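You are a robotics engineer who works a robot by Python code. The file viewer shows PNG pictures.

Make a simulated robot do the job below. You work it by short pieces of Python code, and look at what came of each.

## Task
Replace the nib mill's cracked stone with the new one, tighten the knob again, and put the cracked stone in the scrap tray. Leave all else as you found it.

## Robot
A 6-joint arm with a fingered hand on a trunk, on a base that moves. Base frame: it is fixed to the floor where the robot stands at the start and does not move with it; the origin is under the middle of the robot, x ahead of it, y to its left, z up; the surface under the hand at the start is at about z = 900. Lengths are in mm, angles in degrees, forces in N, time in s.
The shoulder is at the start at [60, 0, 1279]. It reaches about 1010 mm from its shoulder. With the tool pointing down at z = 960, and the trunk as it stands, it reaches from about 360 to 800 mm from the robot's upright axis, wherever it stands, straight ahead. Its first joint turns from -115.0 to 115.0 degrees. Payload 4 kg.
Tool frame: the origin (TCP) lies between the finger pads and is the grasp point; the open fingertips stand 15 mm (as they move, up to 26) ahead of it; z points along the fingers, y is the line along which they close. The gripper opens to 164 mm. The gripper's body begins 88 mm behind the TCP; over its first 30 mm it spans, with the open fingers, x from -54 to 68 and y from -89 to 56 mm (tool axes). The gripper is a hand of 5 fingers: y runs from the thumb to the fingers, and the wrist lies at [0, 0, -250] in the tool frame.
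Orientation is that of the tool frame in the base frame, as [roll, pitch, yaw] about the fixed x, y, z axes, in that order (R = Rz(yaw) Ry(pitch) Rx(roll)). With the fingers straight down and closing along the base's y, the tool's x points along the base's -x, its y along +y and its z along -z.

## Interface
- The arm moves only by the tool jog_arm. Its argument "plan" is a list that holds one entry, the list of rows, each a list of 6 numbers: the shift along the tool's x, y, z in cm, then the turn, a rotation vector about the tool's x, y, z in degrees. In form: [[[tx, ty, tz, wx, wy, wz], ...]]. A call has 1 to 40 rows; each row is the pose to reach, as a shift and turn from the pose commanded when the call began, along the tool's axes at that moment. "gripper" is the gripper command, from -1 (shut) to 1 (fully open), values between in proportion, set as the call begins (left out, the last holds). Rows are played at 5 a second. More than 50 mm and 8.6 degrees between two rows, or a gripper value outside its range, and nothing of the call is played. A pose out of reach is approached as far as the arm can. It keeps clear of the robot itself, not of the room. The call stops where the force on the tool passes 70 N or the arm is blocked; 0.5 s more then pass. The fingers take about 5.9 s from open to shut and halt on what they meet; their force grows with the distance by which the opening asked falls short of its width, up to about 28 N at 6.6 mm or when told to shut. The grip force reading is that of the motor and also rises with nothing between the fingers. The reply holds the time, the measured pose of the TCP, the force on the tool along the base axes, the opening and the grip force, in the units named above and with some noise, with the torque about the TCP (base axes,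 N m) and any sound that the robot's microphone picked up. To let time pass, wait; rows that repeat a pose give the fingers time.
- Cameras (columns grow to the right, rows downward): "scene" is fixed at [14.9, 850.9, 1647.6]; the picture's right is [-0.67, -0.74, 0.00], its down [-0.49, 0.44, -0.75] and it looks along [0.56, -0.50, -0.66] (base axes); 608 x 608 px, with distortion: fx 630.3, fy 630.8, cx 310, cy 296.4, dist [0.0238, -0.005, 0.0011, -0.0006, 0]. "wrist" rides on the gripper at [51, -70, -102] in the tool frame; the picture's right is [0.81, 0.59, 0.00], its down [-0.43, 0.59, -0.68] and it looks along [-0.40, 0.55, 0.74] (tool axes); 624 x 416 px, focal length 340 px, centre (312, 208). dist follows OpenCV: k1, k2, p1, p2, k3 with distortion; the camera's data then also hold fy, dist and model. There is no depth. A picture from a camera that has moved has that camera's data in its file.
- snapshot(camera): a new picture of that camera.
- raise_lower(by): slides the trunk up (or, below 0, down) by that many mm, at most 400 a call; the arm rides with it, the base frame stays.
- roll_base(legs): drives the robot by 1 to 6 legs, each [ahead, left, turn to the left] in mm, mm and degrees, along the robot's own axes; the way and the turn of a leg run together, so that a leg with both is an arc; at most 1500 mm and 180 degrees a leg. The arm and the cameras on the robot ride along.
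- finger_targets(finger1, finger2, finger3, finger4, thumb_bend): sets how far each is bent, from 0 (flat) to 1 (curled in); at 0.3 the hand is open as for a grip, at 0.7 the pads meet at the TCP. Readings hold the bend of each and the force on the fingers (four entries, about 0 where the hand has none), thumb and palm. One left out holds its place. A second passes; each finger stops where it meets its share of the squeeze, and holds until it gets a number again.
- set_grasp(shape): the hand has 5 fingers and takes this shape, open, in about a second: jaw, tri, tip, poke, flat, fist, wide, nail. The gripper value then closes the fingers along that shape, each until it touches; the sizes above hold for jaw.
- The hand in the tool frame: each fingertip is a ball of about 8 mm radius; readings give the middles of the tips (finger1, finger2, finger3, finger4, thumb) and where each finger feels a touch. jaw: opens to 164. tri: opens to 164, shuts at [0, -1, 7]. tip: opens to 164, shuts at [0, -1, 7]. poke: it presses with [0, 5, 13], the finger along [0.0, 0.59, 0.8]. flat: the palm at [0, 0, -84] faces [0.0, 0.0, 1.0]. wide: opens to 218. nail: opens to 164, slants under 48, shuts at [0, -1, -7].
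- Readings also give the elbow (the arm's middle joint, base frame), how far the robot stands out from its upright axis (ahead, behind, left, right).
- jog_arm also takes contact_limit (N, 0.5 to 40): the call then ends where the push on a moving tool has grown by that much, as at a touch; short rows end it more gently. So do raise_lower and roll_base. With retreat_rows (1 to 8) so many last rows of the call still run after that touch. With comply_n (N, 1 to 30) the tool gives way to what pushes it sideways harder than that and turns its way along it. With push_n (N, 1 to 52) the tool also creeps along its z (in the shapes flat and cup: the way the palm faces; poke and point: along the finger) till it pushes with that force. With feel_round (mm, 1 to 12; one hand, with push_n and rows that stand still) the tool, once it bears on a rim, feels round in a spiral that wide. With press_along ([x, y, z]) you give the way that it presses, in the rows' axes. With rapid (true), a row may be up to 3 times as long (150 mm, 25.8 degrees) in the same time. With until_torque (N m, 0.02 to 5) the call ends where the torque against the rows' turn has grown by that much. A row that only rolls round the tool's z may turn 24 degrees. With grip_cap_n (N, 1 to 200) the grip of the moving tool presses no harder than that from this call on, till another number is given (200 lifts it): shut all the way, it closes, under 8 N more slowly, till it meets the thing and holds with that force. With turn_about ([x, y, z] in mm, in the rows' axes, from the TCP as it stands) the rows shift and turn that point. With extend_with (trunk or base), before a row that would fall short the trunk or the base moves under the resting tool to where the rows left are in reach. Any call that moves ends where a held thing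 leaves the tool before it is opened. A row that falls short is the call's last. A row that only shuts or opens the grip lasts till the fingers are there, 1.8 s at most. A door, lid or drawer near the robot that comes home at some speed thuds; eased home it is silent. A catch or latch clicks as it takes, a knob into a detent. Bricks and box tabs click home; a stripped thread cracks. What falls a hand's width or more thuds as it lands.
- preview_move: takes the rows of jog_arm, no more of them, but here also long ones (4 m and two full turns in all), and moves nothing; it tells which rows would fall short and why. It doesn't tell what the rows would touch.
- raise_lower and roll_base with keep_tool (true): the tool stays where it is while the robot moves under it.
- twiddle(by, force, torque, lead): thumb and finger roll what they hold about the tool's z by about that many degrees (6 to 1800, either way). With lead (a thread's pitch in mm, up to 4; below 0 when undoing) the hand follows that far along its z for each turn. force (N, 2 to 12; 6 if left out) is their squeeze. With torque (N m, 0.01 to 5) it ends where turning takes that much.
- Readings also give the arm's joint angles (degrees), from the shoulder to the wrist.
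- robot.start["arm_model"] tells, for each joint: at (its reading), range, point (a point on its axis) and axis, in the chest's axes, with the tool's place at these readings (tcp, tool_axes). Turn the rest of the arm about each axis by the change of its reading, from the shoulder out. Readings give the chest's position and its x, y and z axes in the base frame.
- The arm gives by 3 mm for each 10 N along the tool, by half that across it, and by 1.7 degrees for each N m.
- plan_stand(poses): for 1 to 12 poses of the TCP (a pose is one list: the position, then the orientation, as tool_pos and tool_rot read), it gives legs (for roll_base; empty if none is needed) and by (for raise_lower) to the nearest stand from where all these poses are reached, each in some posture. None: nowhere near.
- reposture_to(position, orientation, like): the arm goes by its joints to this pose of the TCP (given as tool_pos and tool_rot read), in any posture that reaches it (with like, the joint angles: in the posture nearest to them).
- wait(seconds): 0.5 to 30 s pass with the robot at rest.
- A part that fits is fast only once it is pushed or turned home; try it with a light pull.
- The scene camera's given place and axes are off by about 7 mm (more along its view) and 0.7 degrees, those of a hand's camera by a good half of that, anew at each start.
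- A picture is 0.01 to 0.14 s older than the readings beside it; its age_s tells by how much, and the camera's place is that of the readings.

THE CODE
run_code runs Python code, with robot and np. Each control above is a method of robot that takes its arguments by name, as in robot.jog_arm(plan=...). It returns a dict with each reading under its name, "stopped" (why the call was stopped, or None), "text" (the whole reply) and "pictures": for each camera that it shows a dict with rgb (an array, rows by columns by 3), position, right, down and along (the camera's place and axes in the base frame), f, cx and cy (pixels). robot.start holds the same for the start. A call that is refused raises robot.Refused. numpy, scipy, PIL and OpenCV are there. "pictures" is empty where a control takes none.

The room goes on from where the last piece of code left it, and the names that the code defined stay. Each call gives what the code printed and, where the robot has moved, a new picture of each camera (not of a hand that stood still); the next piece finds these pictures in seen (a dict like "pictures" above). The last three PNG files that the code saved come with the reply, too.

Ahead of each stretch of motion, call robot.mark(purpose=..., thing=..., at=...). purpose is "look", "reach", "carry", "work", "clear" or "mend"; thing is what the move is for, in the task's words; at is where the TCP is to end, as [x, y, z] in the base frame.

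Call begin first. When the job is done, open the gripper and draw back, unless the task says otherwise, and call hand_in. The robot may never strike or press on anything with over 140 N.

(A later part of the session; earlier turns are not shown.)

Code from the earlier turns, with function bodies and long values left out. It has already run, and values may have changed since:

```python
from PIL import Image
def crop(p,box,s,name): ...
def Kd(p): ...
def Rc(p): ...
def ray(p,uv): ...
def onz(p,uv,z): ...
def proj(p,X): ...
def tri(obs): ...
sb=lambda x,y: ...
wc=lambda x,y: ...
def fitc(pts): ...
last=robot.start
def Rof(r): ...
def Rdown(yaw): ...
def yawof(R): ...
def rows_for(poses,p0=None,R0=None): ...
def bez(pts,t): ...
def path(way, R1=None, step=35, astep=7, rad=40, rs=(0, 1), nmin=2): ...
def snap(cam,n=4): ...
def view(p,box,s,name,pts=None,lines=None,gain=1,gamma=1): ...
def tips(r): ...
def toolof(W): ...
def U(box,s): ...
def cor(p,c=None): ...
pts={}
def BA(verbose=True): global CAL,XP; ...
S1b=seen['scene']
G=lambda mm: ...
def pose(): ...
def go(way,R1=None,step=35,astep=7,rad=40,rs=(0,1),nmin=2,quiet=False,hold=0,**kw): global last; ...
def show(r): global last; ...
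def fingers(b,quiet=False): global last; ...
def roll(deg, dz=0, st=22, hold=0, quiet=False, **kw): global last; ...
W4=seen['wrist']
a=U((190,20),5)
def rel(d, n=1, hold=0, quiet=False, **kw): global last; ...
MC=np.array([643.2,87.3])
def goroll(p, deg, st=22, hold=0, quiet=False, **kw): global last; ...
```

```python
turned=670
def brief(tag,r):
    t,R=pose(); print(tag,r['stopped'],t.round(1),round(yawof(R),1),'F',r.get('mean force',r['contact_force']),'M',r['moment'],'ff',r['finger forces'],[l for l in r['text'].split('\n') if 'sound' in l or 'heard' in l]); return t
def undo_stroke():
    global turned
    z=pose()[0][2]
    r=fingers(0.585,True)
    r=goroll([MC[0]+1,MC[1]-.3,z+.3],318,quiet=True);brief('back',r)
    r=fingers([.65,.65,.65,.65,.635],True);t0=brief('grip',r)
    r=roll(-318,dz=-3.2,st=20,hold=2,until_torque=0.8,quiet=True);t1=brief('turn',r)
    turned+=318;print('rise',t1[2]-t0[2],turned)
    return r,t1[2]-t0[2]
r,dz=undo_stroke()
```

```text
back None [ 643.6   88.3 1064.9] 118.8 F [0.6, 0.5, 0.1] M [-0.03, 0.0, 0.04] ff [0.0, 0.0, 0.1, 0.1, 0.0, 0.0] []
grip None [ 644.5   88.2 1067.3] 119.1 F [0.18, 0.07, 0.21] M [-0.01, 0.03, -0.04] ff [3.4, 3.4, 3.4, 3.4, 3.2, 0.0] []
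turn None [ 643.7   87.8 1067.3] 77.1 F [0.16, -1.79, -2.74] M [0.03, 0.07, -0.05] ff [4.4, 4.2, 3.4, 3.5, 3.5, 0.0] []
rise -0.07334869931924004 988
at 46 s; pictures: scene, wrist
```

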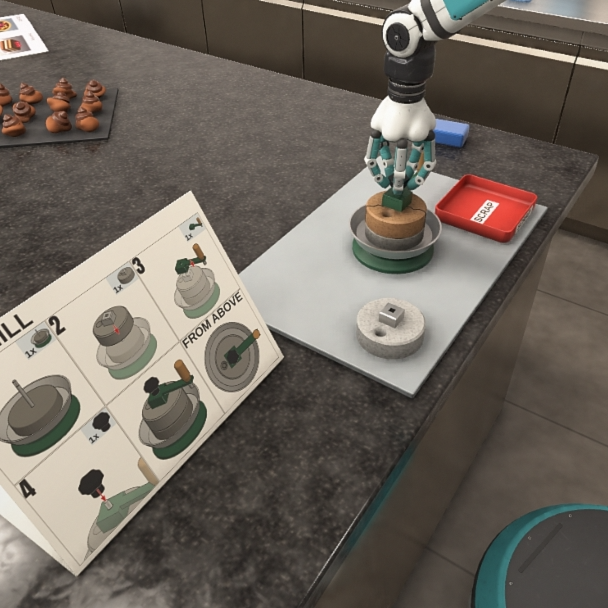

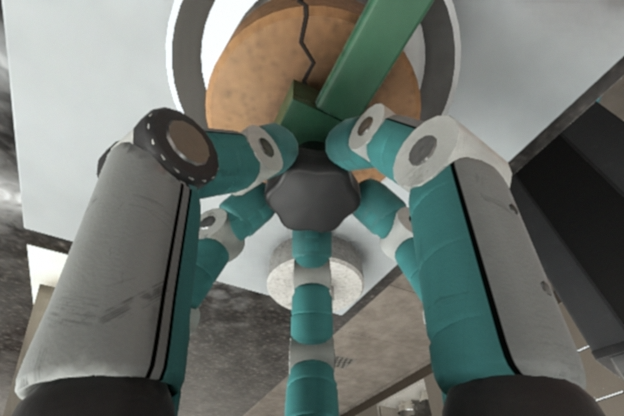

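```python
wp=lambda:robot.snapshot(camera='wrist')['pictures']['wrist']
def side(ps,box,s,name,gamma=1):
    ims=[Image.fromarray((255*(p['rgb']/255.)**gamma).astype(np.uint8)).crop(box) for p in ps]
    w,h=int(ims[0].width*s),int(ims[0].height*s);o=Image.new('RGB',(w*len(ims),h))
    for i,im in enumerate(ims): o.paste(im.resize((w,h),Image.BICUBIC),(w*i,0))
    o.save(name)
def undo_stroke():
    global turned,Wa,Wb,Wo
    r=fingers(0.585,True)
    r=roll(318,dz=1.7,quiet=True);brief('back',r);print(r['tool_pos']);Wo=wp()
    r=fingers([.65,.65,.65,.65,.635],True);brief('grip',r);print(r['tool_pos']);Wa=wp()
    r=roll(-318,dz=-3,st=20,hold=2,until_torque=0.8,quiet=True);brief('turn',r);print(r['tool_pos']);Wb=wp()
    turned+=318
    side([Wa,Wb],(230,40,400,260),4,'a.png',.7)
    side([S1b,snap('scene')],(375,165,425,220),12,'b.png',.7)
    return r
r=undo_stroke()
```

```text
back None [ 644.4   87.2 1066.5] 118.9 F [0.3, 0.9, 0.2] M [-0.03, -0.04, 0.01] ff [0.0, 0.0, 0.1, 0.1, 0.0, 0.0] []
[643.8, 88.1, 1066.5]
grip None [ 643.7   89.2 1068.1] 119.0 F [0.57, -0.18, 0.06] M [0.07, -0.01, 0.04] ff [3.2, 3.0, 2.9, 2.8, 3.5, 0.0] []
[644.3, 89.5, 1067.2]
turn None [ 644.4   87.2 1069.6] 76.9 F [-0.12, 0.21, -3.53] M [-0.02, 0.02, -0.05] ff [3.4, 3.1, 4.3, 3.8, 3.1, 0.0] []
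[644.5, 87.9, 1068.1]
at 56 s; pictures: scene, wrist, a.png, b.png
```

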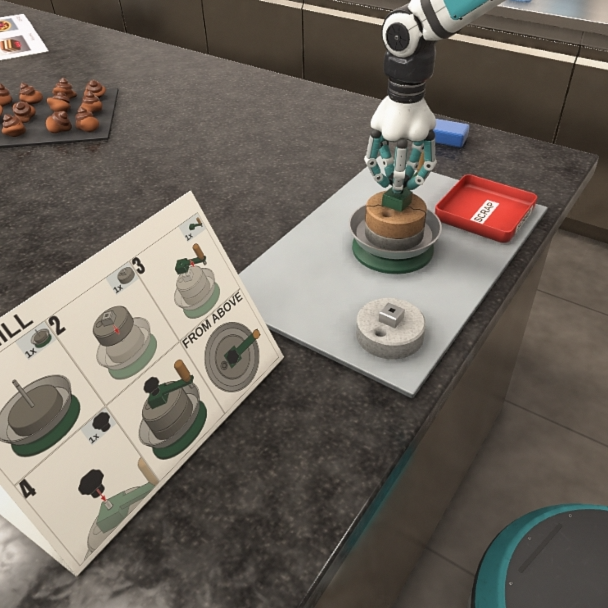

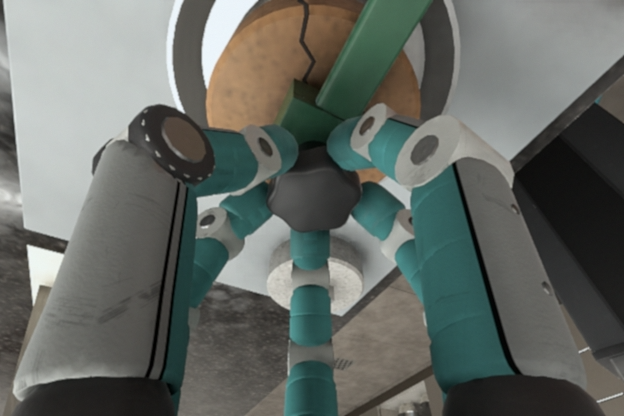

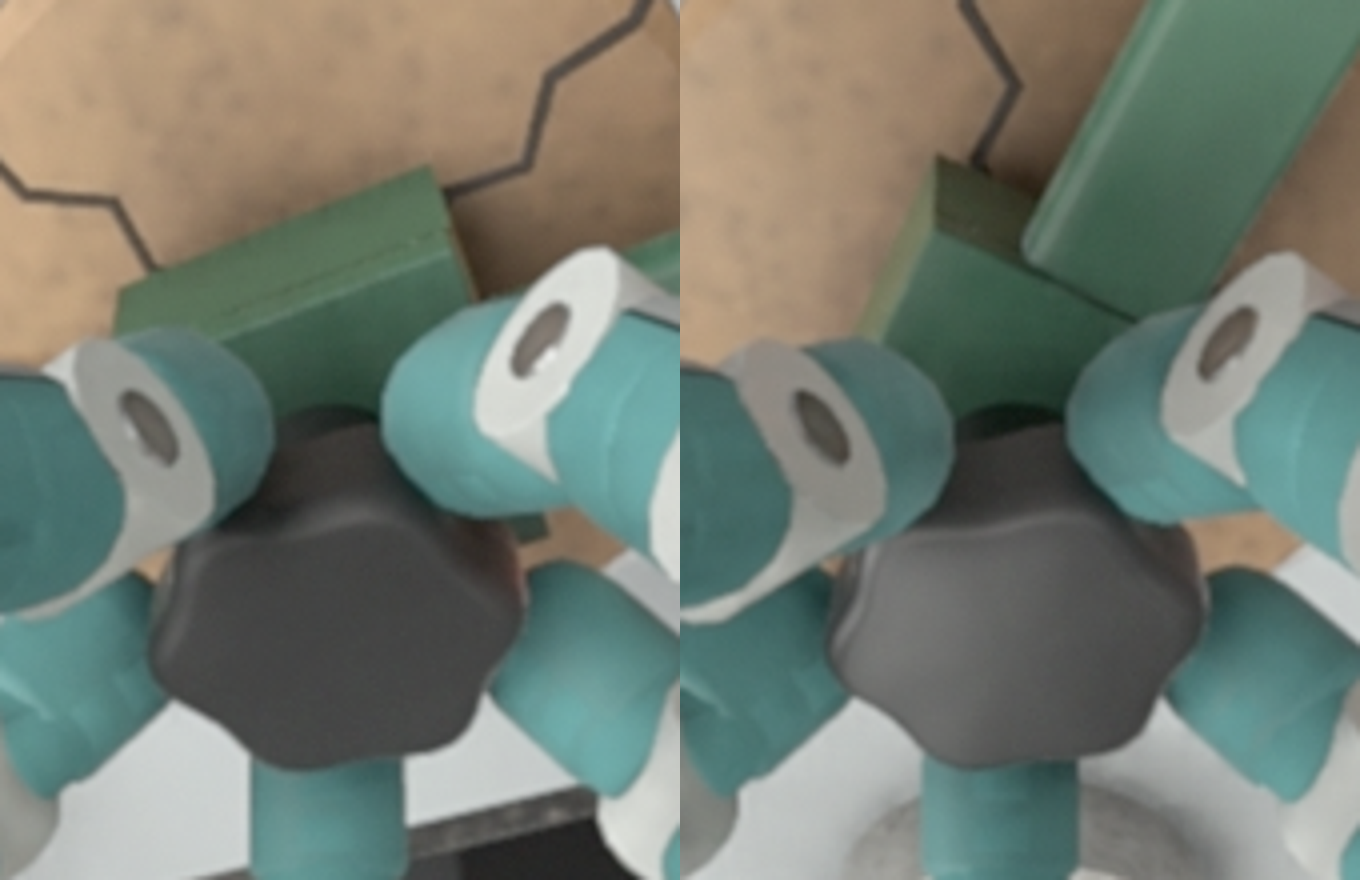

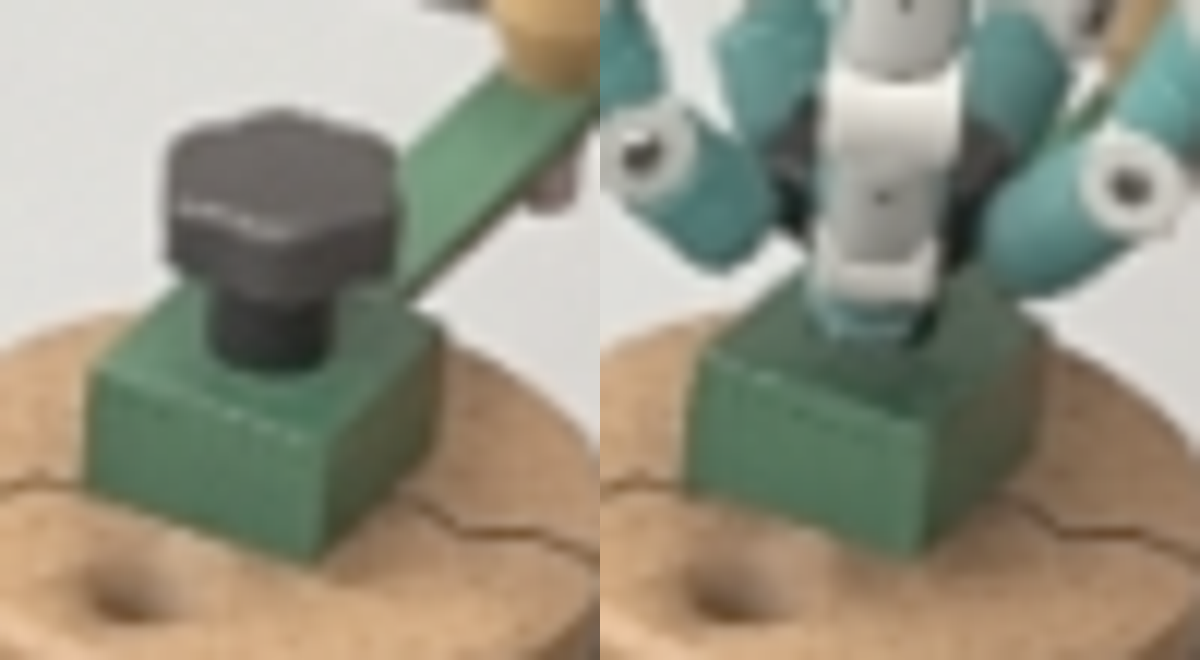

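```python
for i in range(3):
    r=undo_stroke();print(turned)
    if r['stopped'] or r['mean force'][2]>-1.8: break
```

```text
back None [ 645.4   87.  1068.2] 118.8 F [0.7, 0.6, -0.2] M [0.02, 0.01, 0.0] ff [0.0, 0.1, 0.0, 0.0, 0.0, 0.1] []
[644.0, 88.7, 1068.4]
grip None [ 645.4   88.2 1069.2] 119.2 F [0.36, 0.27, 0.19] M [-0.01, 0.05, 0.02] ff [2.6, 3.1, 2.9, 3.3, 3.0, 0.0] []
[643.2, 89.0, 1068.9]
turn None [ 644.6   87.4 1070.9] 77.0 F [0.04, -0.1, -0.64] M [-0.03, -0.02, 0.0] ff [4.8, 4.6, 4.2, 4.4, 4.3, 0.0] []
[643.3, 88.5, 1071.0]
1624
at 66 s; pictures: scene, wrist, a.png, b.png
```

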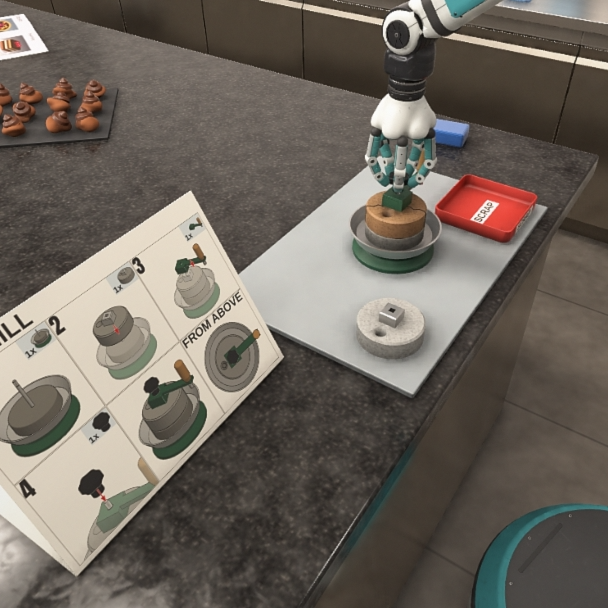

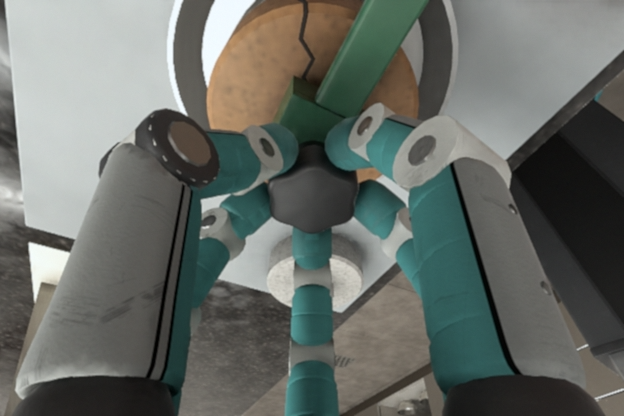

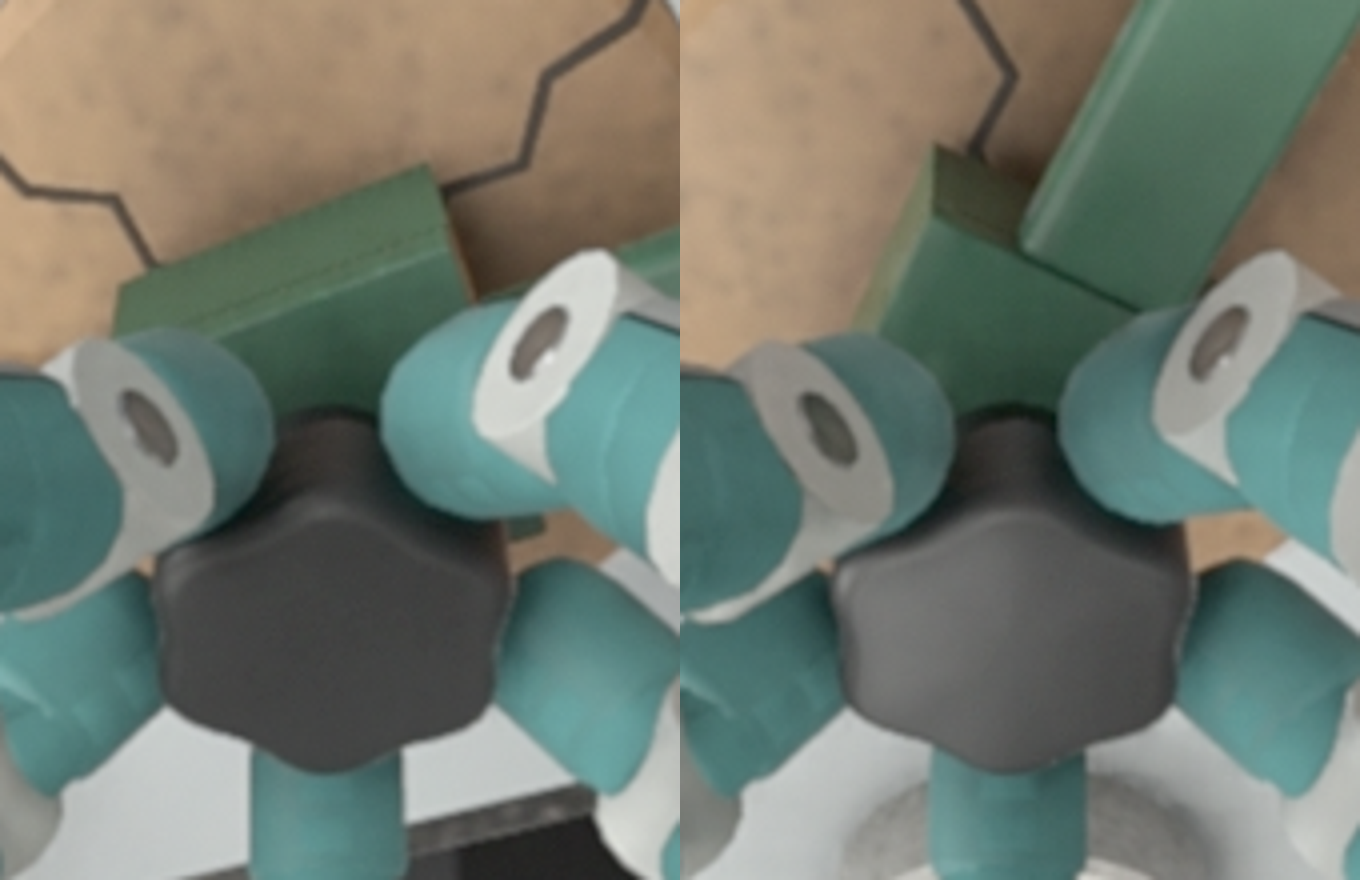

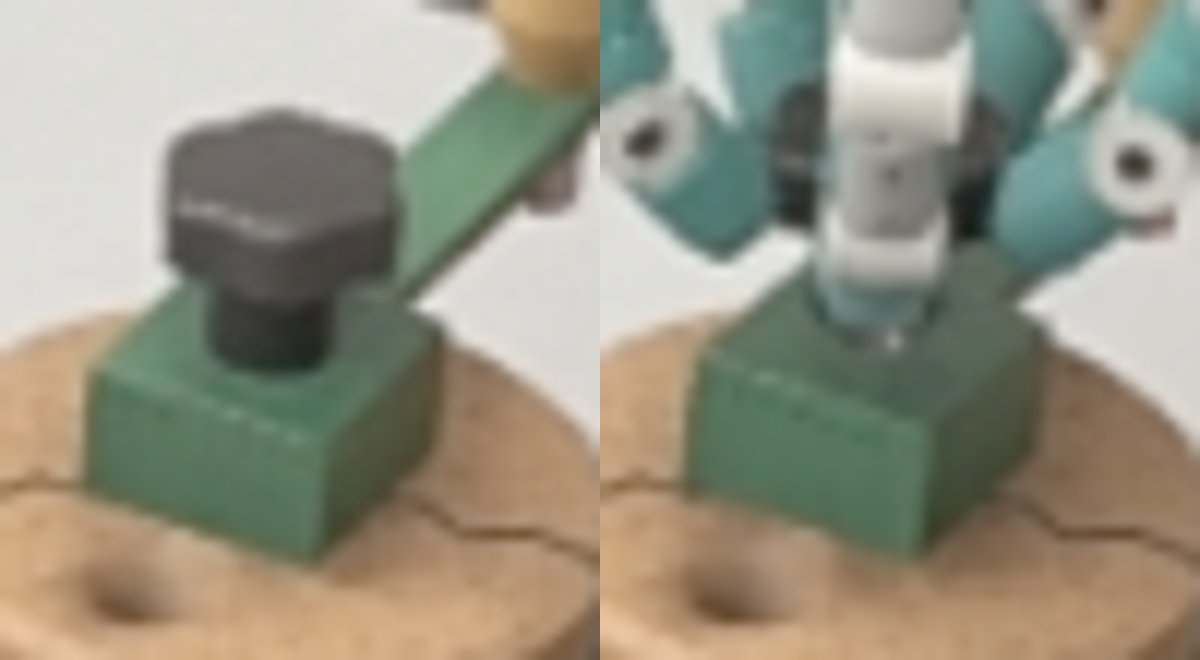

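```python
WK_ref=Wb
KP=np.array([630.,265])
robot.mark(purpose='carry',thing='knob',at=[*KP,935])
r=rel([0,0,22],3,contact_limit=6)
WK_up=wp();SK_up=snap('scene')
if not r['stopped']:
    r=go([[643,110,1105],[*KP,1095],[*KP,950]],Rdown(77),step=32,rad=60)
side([WK_ref,WK_up,wp()],(230,40,400,260),3,'a.png',.7)
view(SK_up,(370,150,430,220),12,'b.png',gamma=.7)
```

```text
time: 67.3
tool_pos: [643.5, 89.1, 1093.1]
tool_rot: [179.8, 0.0, -103.1]
contact_force: [-0.1, 0.6, -0.9]
moment: [-0.01, 0.0, -0.02]
opening: 12.2
grip_force: 10.9
shape: fingers
bend: [0.62, 0.61, 0.61, 0.62, 0.63]
finger forces: [4.7, 4.5, 4.3, 4.5, 4.4, 0.1]
fingertips: [[21.9, -6.9, 8.0], [15.1, 19.2, 7.5], [-13.7, 19.7, 8.3], [-22.3, -7.4, 7.3], [-0.2, -22.6, 7.4]]
touch: [[17.2, -6.3, 8.2], [11.0, 13.8, 8.9], [-10.2, 14.9, 8.9], [-16.8, -5.6, 9.3], [-1.1, -17.0, 6.6]]
joint angles: [-8.5, 35.0, 0.0, 90.0, 0.3, 55.0, -158.6]
joints allow a turn about the tool's z of: [330.0, -10.0]
cam-based [ 644.    87.8 1093.8] 77.0 [-0.004  0.003 -1.   ]
time: 70.4
tool_pos: [630.7, 265.7, 949.8]
tool_rot: [-179.7, 0.0, -103.1]
contact_force: [0.5, 0.1, -0.2]
moment: [-0.02, -0.01, 0.0]
opening: 12.2
grip_force: 10.8
shape: fingers
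bend: [0.62, 0.61, 0.61, 0.62, 0.63]
finger forces: [4.7, 4.4, 4.3, 4.3, 4.3, 0.0]
fingertips: [[21.9, -6.9, 8.0], [15.1, 19.2, 7.5], [-13.7, 19.7, 8.3], [-22.3, -7.4, 7.3], [-0.2, -22.6, 7.4]]
touch: [[16.2, -6.3, 8.5], [10.5, 14.5, 9.7], [-10.0, 15.1, 8.9], [-16.9, -4.8, 8.9], [-1.0, -17.2, 7.0]]
joint angles: [-25.0, 53.9, 0.0, 80.2, -0.2, 45.5, -141.8]
joints allow a turn about the tool's z of: [310.0, -30.0]
cam-based [630.  265.3 949.1] 76.9 [ 0.004 -0.002 -1.   ]
at 70 s; pictures: scene, wrist, a.png, b.png
```

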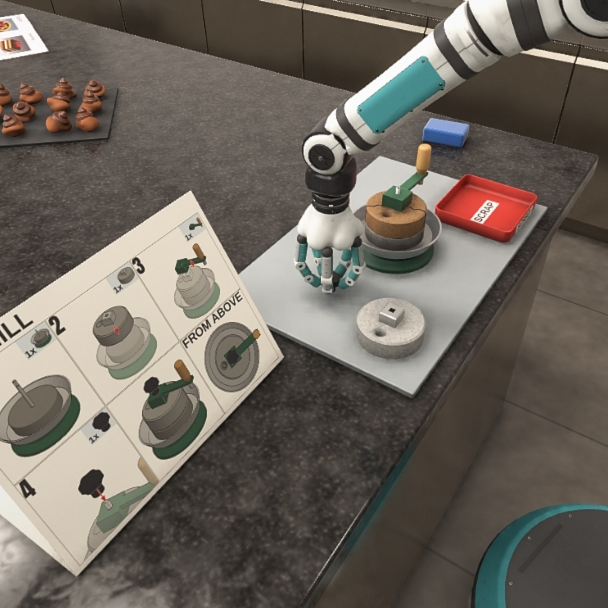

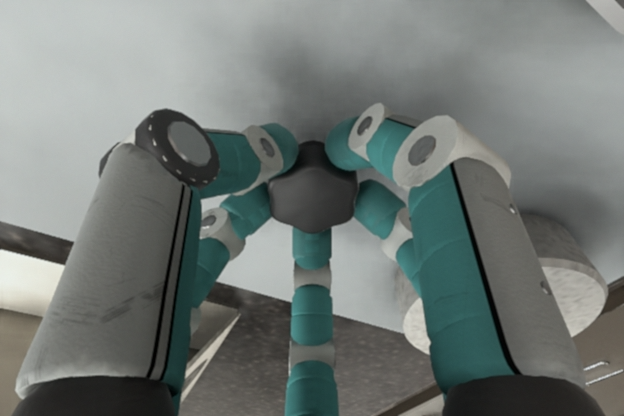

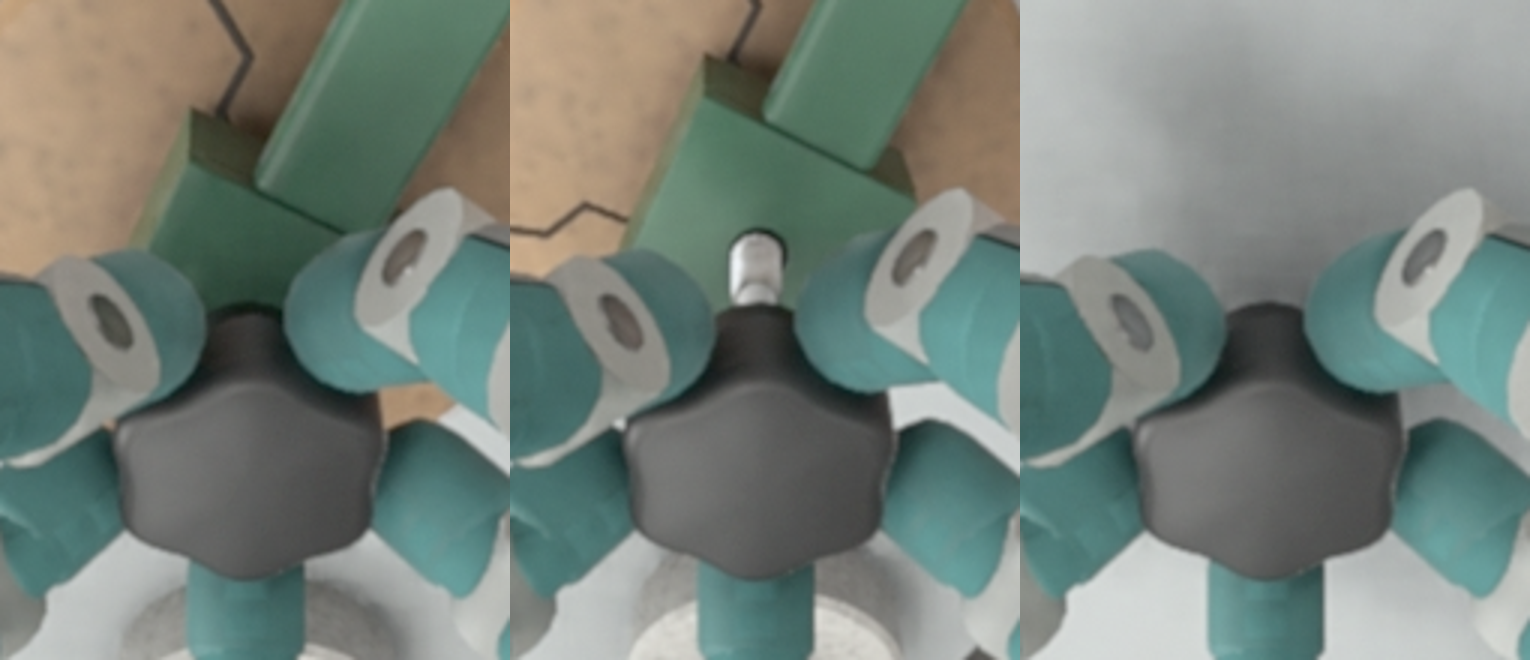

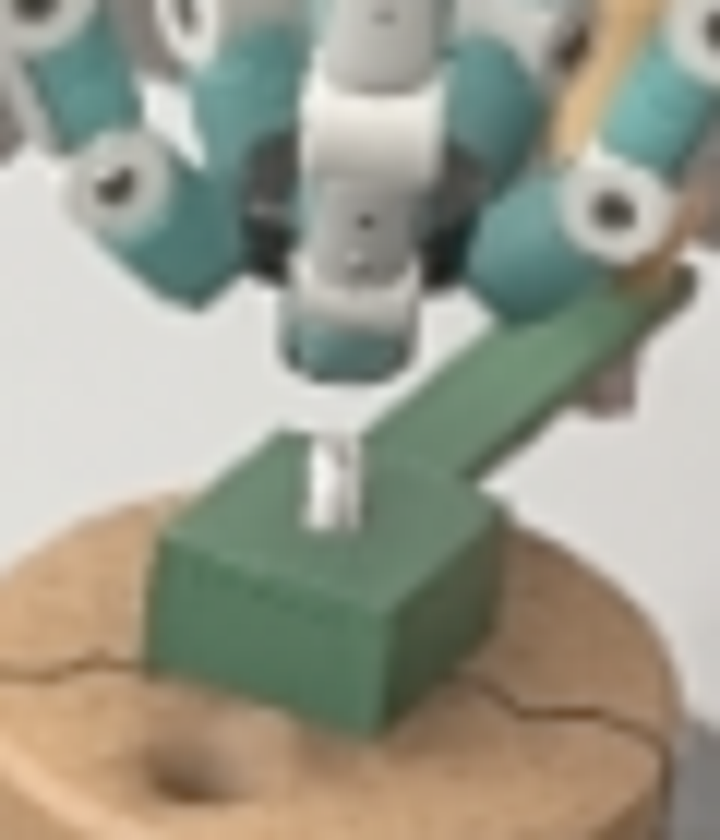

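```python
S_crank=snap('scene',8)
r=rel([0,0,-20],10,contact_limit=2)
view(S_crank,(360,135,450,240),11,'a.png',gamma=.8)
```

```text
time: 72.1
tool_pos: [631.8, 266.3, 940.7]
tool_rot: [-179.7, 0.0, -103.1]
contact_force: [-0.4, 0.3, 1.0]
moment: [-0.01, 0.01, 0.01]
opening: 12.2
grip_force: 11.9
shape: fingers
bend: [0.62, 0.61, 0.62, 0.62, 0.63]
finger forces: [5.0, 4.6, 4.6, 4.7, 4.5, 0.0]
fingertips: [[21.9, -6.9, 8.0], [15.1, 19.2, 7.5], [-13.7, 19.7, 8.3], [-22.3, -7.4, 7.3], [-0.2, -22.6, 7.4]]
touch: [[16.8, -5.4, 8.9], [11.8, 14.0, 9.2], [-10.4, 15.2, 9.2], [-16.9, -5.2, 9.2], [-0.6, -16.8, 6.7]]
joint angles: [-25.0, 54.9, 0.0, 79.8, -0.2, 44.9, -141.8]
joints allow a turn about the tool's z of: [310.0, -30.0]
stopped in row 6: the force on the tool changed by as much as was asked; the commanded pose now lies on the row's line, as far along as the tool got
cam-based [631.5 265.9 941.1] 76.9 [ 0.005 -0.001 -1.   ]
at 72 s; pictures: scene, wrist, a.png
```

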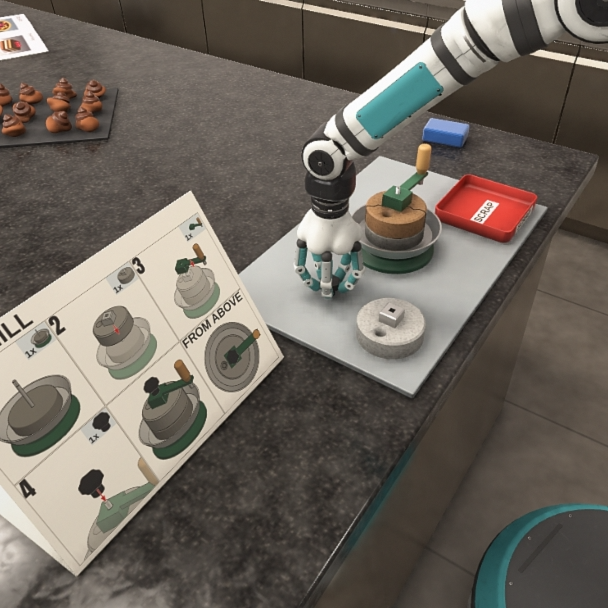

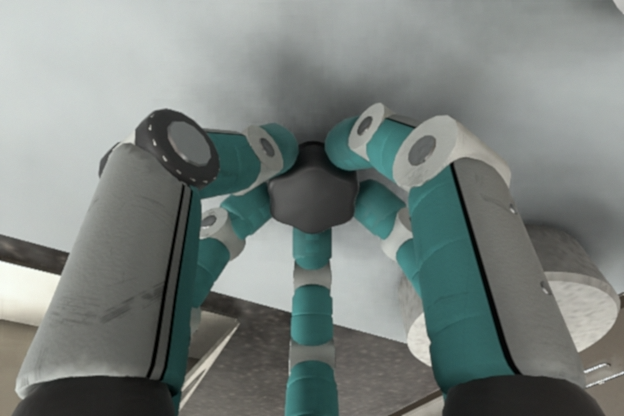

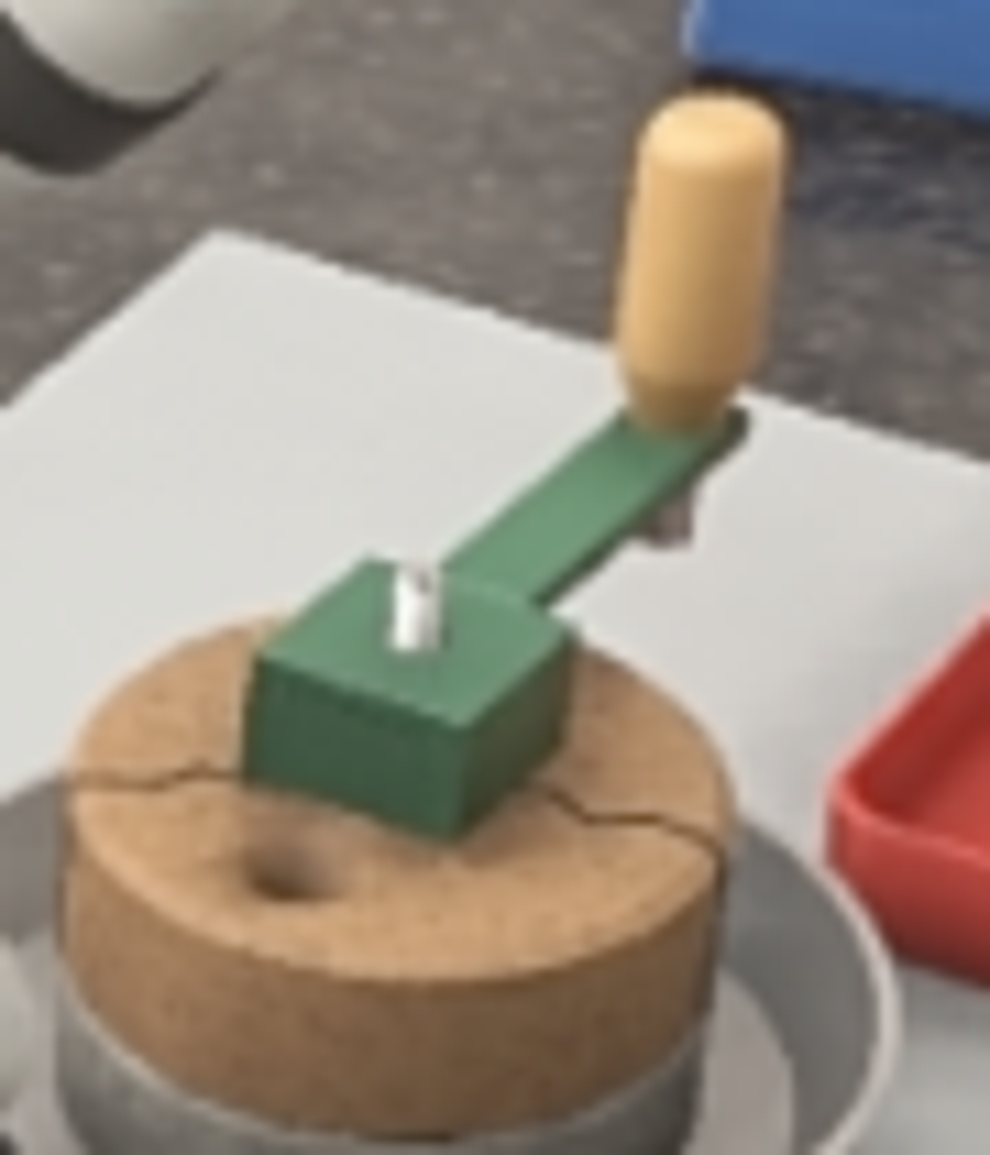

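```python
r=robot.wait(seconds=0.5);print(r['mean force'])
if r['mean force'][2]>0.2:
    KP3=(np.array(r['tool_pos'])+pose()[0])/2; WK_set=wp()
    robot.mark(purpose='clear',thing='knob',at=[*KP3[:2],1000])
    r=fingers(0.53)
    side([WK_set,wp()],(230,40,400,260),3,'a.png',.7)
s=cor(S_crank);a=U((360,135),11)
def onaxis(p,uv,xy):
    o,v=ray(p,uv);k=((np.array(xy)-o[:2])@v[:2])/(v[:2]@v[:2]);return o+k*v
print('spindle top',onaxis(s,a(417,572),MC),'foot',onaxis(s,a(665,535),MC+93*np.array([np.cos(np.radians(-77)),np.sin(np.radians(-77))])))
d=(s['position'][:2]-MC);d/=np.linalg.norm(d)
print('stone side',onaxis(s,a(395,980),MC+55*d),onaxis(s,a(385,1138),MC+55*d))
```

```text
[0.72, -0.32, 0.68]
time: 73.9
tool_pos: [631.7, 266.3, 940.4]
tool_rot: [-179.7, 0.0, -103.1]
contact_force: [-0.4, -1.2, 0.3]
mean force: [-0.01, 0.2, 0.59]
moment: [0.03, -0.03, -0.01]
opening: 31.4
grip_force: 0.0
shape: fingers
bend: [0.57, 0.57, 0.57, 0.57, 0.53]
finger forces: [0.0, 0.0, 0.0, 0.1, 0.0, 0.0]
fingertips: [[33.9, -11.1, 6.4], [20.8, 27.8, 6.5], [-20.4, 28.0, 5.6], [-32.9, -10.0, 6.3], [0.0, -41.9, 7.8]]
joint angles: [-25.0, 54.9, 0.0, 79.8, -0.2, 44.9, -141.7]
cam-based [631.4 266.  940.9] 76.9 [ 0.005 -0.001 -1.   ]
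spindle top [ 643.589   87.623 1046.889] foot [ 664.381   -3.117 1007.227]
stone side [ 606.563  128.376 1005.293] [605.956 127.879 974.321]
at 74 s; pictures: scene, wrist, a.png
```

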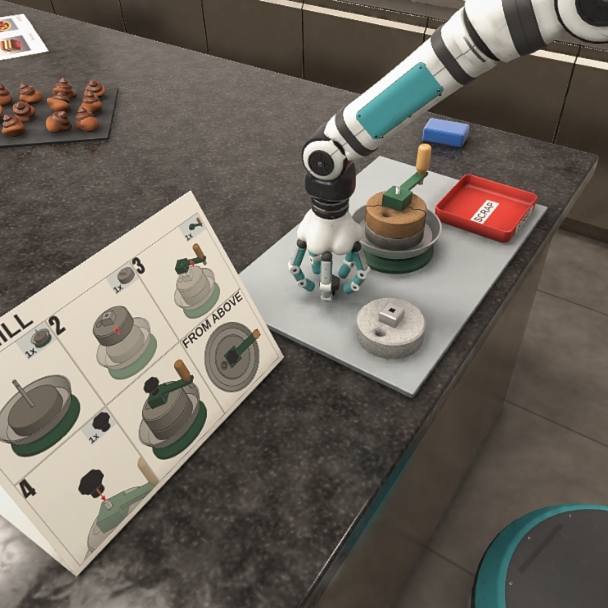

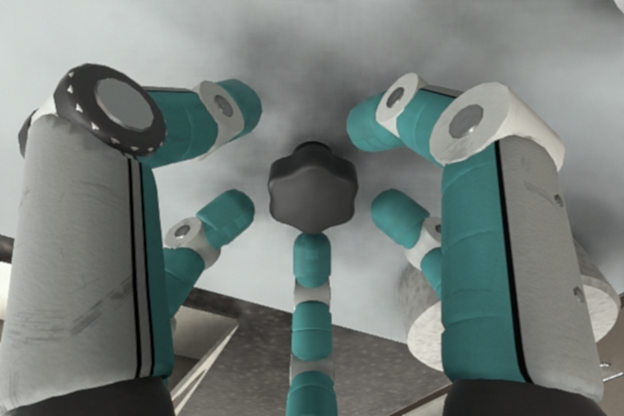

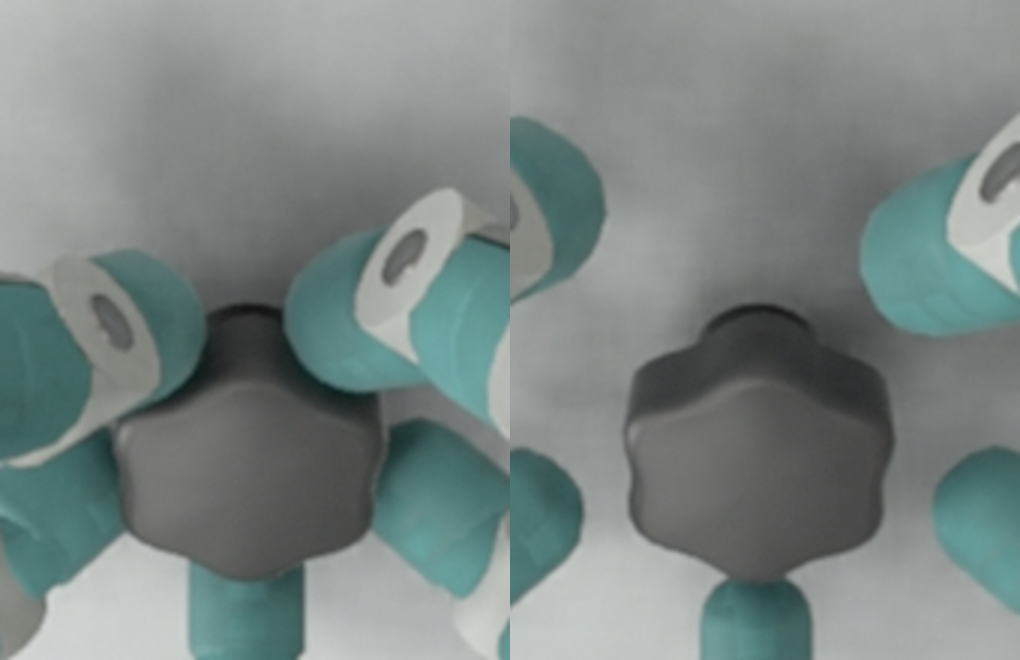

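```python
robot.mark(purpose='reach',thing='crank',at=[*MC,1031])
r=go([[*KP3[:2],1080],[*MC,1095],[*MC,1062]],Rdown(-23),step=34,astep=7.5,rad=70,rs=(.08,.95))
W7=wp();R7r=r
view(W7,(190,0,440,270),4.5,'a.png',proj(cor(W7),list(XP.values())+[[*MC,1047]]))
```

```text
time: 78.3
tool_pos: [642.5, 86.2, 1061.2]
tool_rot: [-180.0, -0.1, 157.1]
contact_force: [0.2, -0.1, 0.0]
moment: [-0.02, 0.03, -0.02]
opening: 35.3
grip_force: 0.1
shape: fingers
bend: [0.53, 0.53, 0.53, 0.53, 0.53]
finger forces: [0.1, 0.1, 0.1, 0.1, 0.0, 0.1]
fingertips: [[41.6, -12.7, 5.2], [24.9, 35.1, 5.7], [-25.4, 34.8, 5.8], [-40.7, -12.9, 6.3], [-0.2, -43.0, 7.5]]
joint angles: [-8.3, 37.6, 0.0, 91.0, 0.2, 51.5, -58.8]
joints allow a turn about the tool's z of: [230.0, -110.0]
cam-based [ 643.1   84.8 1061.4] -23.0 [-0.003 -0.    -1.   ]
at 78 s; pictures: scene, wrist, a.png
```

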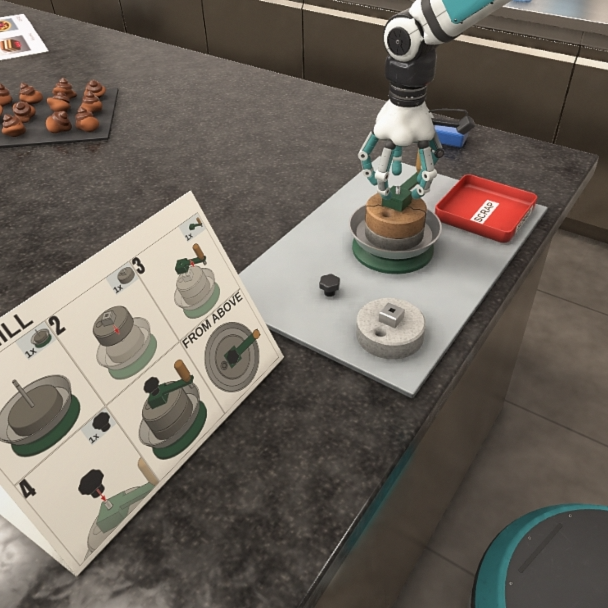

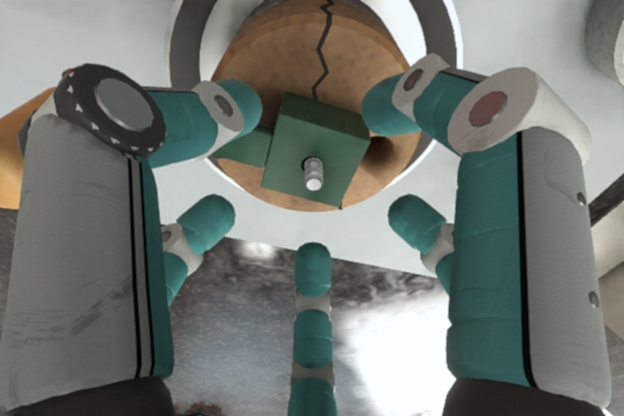

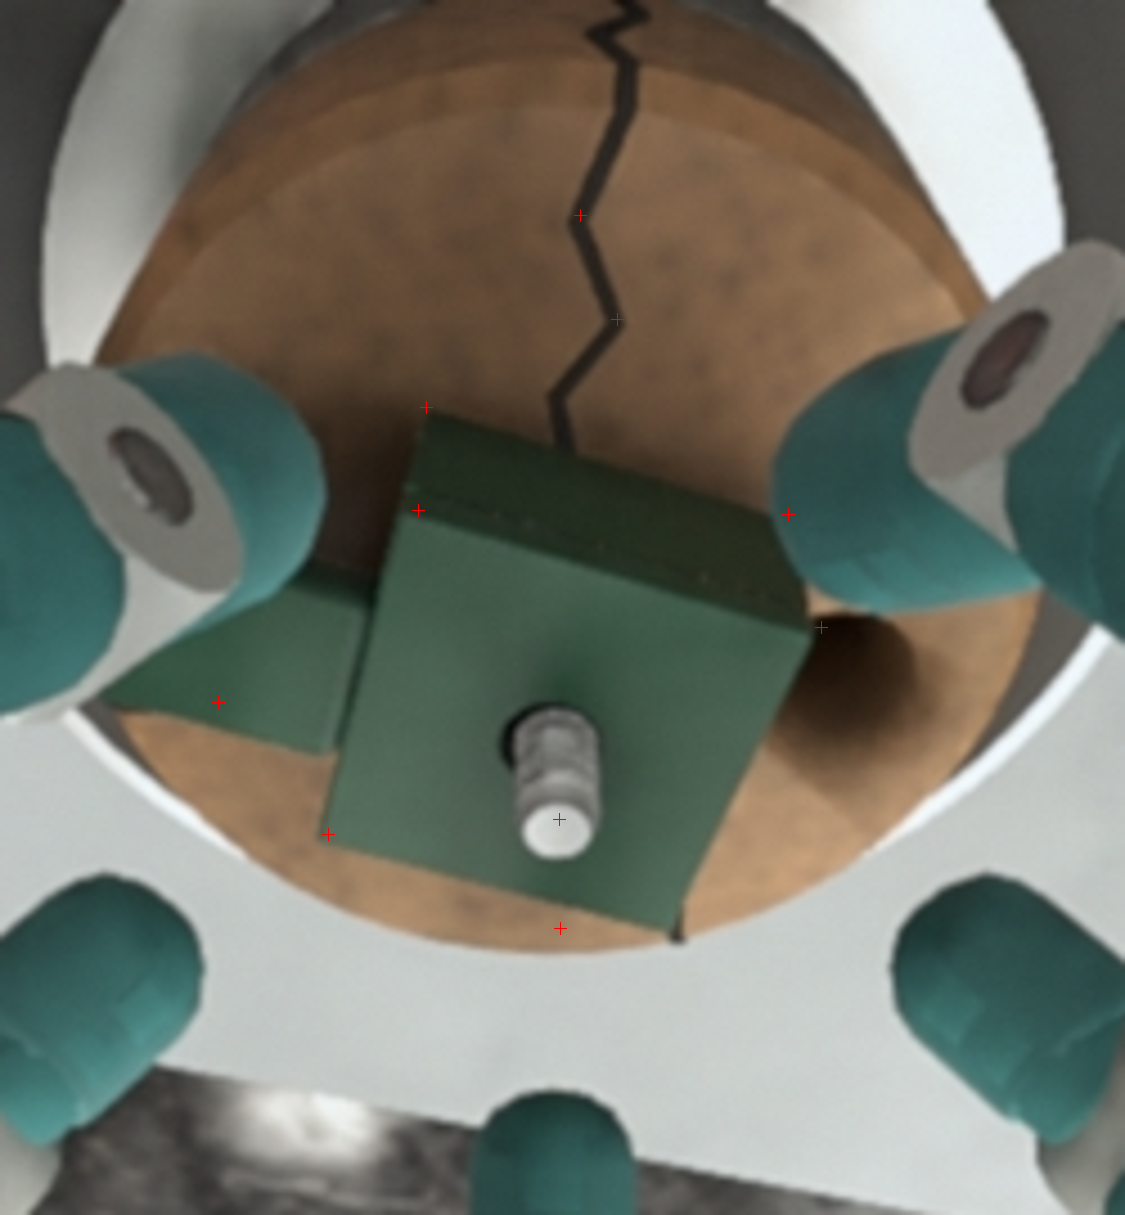

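```python
MC=np.array([643.5,87.3])
r=go([[*MC,1031]],Rdown(-23),step=12,grip_cap_n=26)
W8=wp()
if np.linalg.norm(r['contact_force'])<3:
    B=lambda rr:0.7-(rr-8)/205
    # finger1 and 3 on the sides, finger2 at the back, finger4 and thumb beside the arm
    r=fingers([B(26.8-4),B(25.5-4),B(26.8-4),B(31.5-4),B(31.5-3)])
    side([W8,wp()],(210,60,420,290),3.5,'a.png',.7)
```

```text
time: 79.3
tool_pos: [642.3, 90.2, 1032.6]
tool_rot: [-180.0, 0.0, 157.1]
contact_force: [0.5, -0.7, 0.1]
moment: [0.0, 0.01, -0.01]
opening: 35.3
grip_force: 0.1
shape: fingers
bend: [0.53, 0.53, 0.53, 0.53, 0.53]
finger forces: [0.1, 0.0, 0.0, 0.0, 0.1, 0.1]
fingertips: [[41.6, -12.7, 5.2], [24.9, 35.1, 5.7], [-25.4, 34.8, 5.8], [-40.7, -12.9, 6.3], [-0.2, -43.0, 7.5]]
joint angles: [-8.6, 40.4, 0.0, 91.1, 0.2, 48.5, -58.6]
joints allow a turn about the tool's z of: [230.0, -110.0]
cam-based [ 642.8   88.5 1031.5] -22.9 [-0.001  0.002 -1.   ]
time: 80.6
tool_pos: [643.4, 86.7, 1031.2]
tool_rot: [-180.0, 0.0, 157.1]
contact_force: [1.4, -6.6, 0.2]
mean force: [0.1, -4.11, 0.2]
moment: [0.01, -0.02, 0.09]
opening: 16.7
grip_force: 16.1
shape: fingers
bend: [0.61, 0.59, 0.6, 0.6, 0.6]
finger forces: [4.1, 5.9, 5.8, 4.6, 11.5, 0.0]
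fingertips: [[24.5, -8.3, 8.2], [16.3, 22.6, 8.9], [-17.1, 22.1, 8.1], [-26.7, -10.3, 6.2], [-0.4, -28.3, 6.3]]
touch: [[20.0, -4.6, 8.7], [12.5, 18.6, 8.4], [-11.7, 18.8, 8.0], [-24.0, -5.9, 6.2], [3.1, -24.1, 6.2]]
joint angles: [-8.5, 40.6, 0.0, 91.0, 0.1, 48.3, -58.7]
cam-based [ 643.7   87.  1029.6] -23.0 [-0.001  0.    -1.   ]
at 81 s; pictures: scene, wrist, a.png
```

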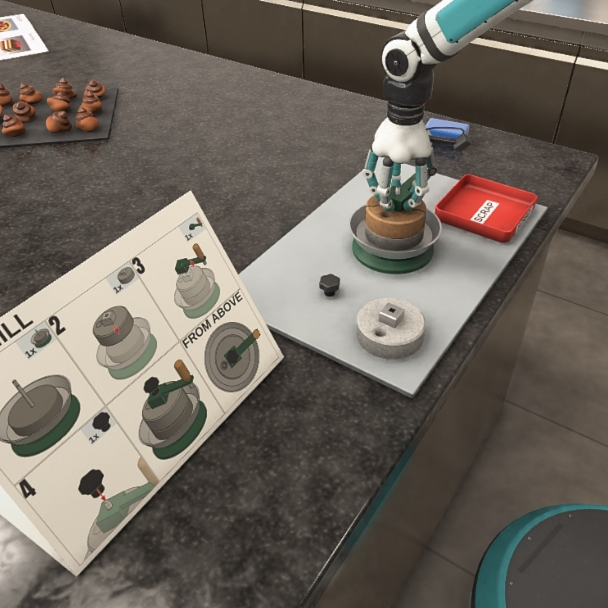

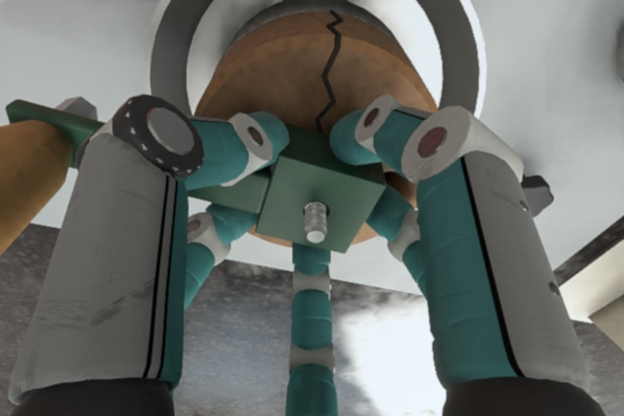

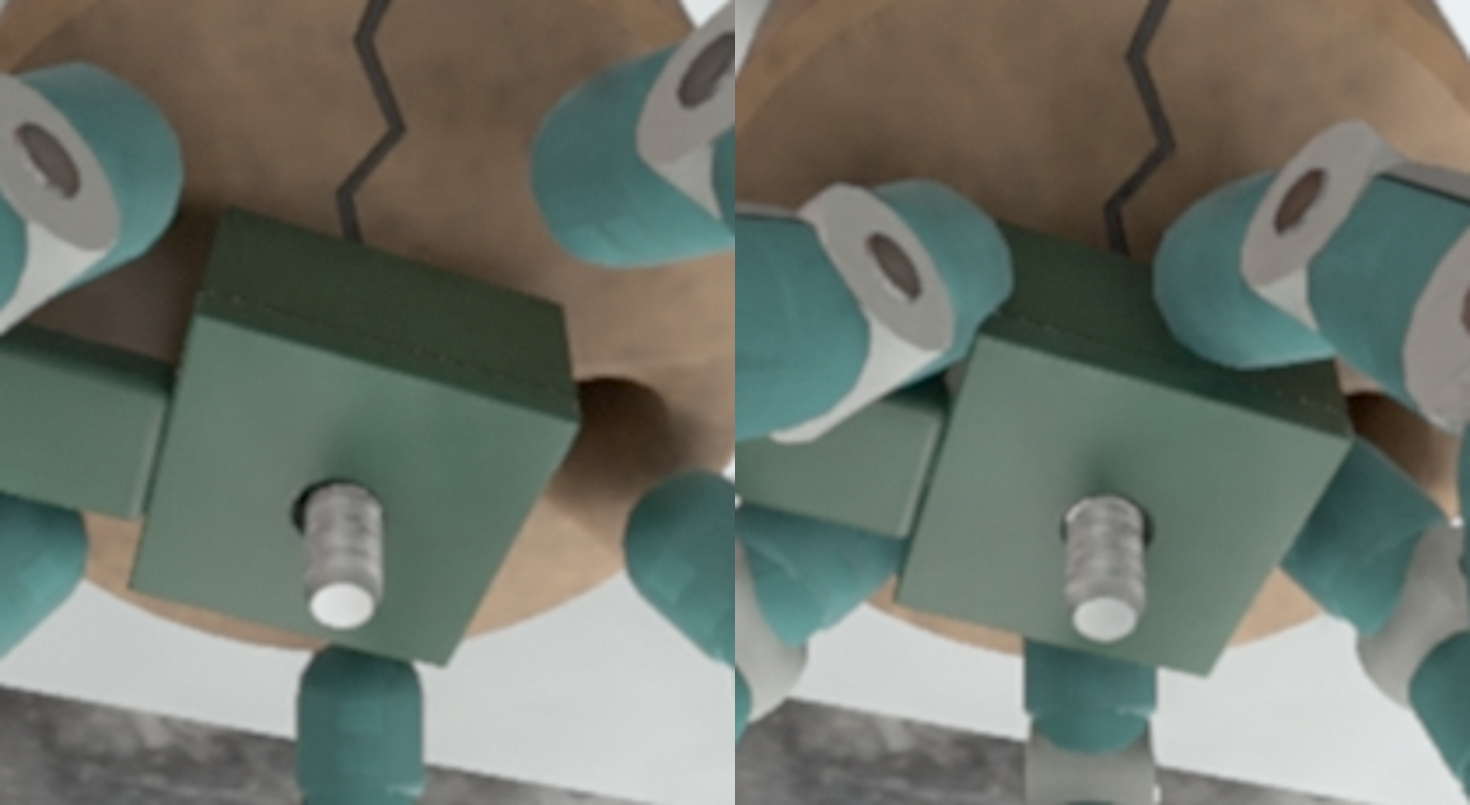

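```python
WC_ref=wp()
CP=np.array([495.,115])
robot.mark(purpose='carry',thing='crank',at=[*CP,932])
def relpts(ds,hold=0,quiet=False,**kw):
    global last
    t,R=pose(); rows=[[*map(float,R.inv().apply(np.array(d,float))/10),0,0,0] for d in ds]; rows+=[rows[-1]]*hold
    r=robot.jog_arm(plan=[rows],**kw); last=r
    if not quiet: show(r)
    return r
r=relpts([[.4,-1.6,z] for z in (2,6,10,15,20,25,30,35,40,45,50)],hold=0,contact_limit=14)
WC_up=wp();SC_up=snap('scene')
side([WC_ref,WC_up],(210,60,420,290),3.5,'a.png',.7)
view(SC_up,(350,120,460,240),9,'b.png',gamma=.7)
```

```text
time: 83.2
tool_pos: [643.3, 88.7, 1081.4]
tool_rot: [179.8, -0.3, 157.0]
contact_force: [0.3, 0.2, -2.4]
moment: [0.12, 0.05, 0.03]
opening: 16.9
grip_force: 18.6
shape: fingers
bend: [0.61, 0.59, 0.6, 0.6, 0.59]
finger forces: [6.3, 7.4, 8.5, 4.5, 10.3, 0.0]
fingertips: [[24.5, -8.3, 8.2], [16.3, 22.6, 8.9], [-15.9, 22.1, 8.3], [-27.3, -9.7, 6.7], [-0.4, -26.6, 5.1]]
touch: [[20.2, -4.2, 7.0], [13.1, 18.9, 9.4], [-11.8, 19.3, 7.8], [-22.9, -6.1, 5.7], [1.8, -22.9, 4.2]]
joint angles: [-8.3, 36.1, 0.0, 90.3, 0.5, 53.6, -59.0]
joints allow a turn about the tool's z of: [230.0, -110.0]
cam-based [ 645.1   87.1 1082.2] -23.0 [-0.002  0.004 -1.   ]
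at 83 s; pictures: scene, wrist, a.png, b.png
```

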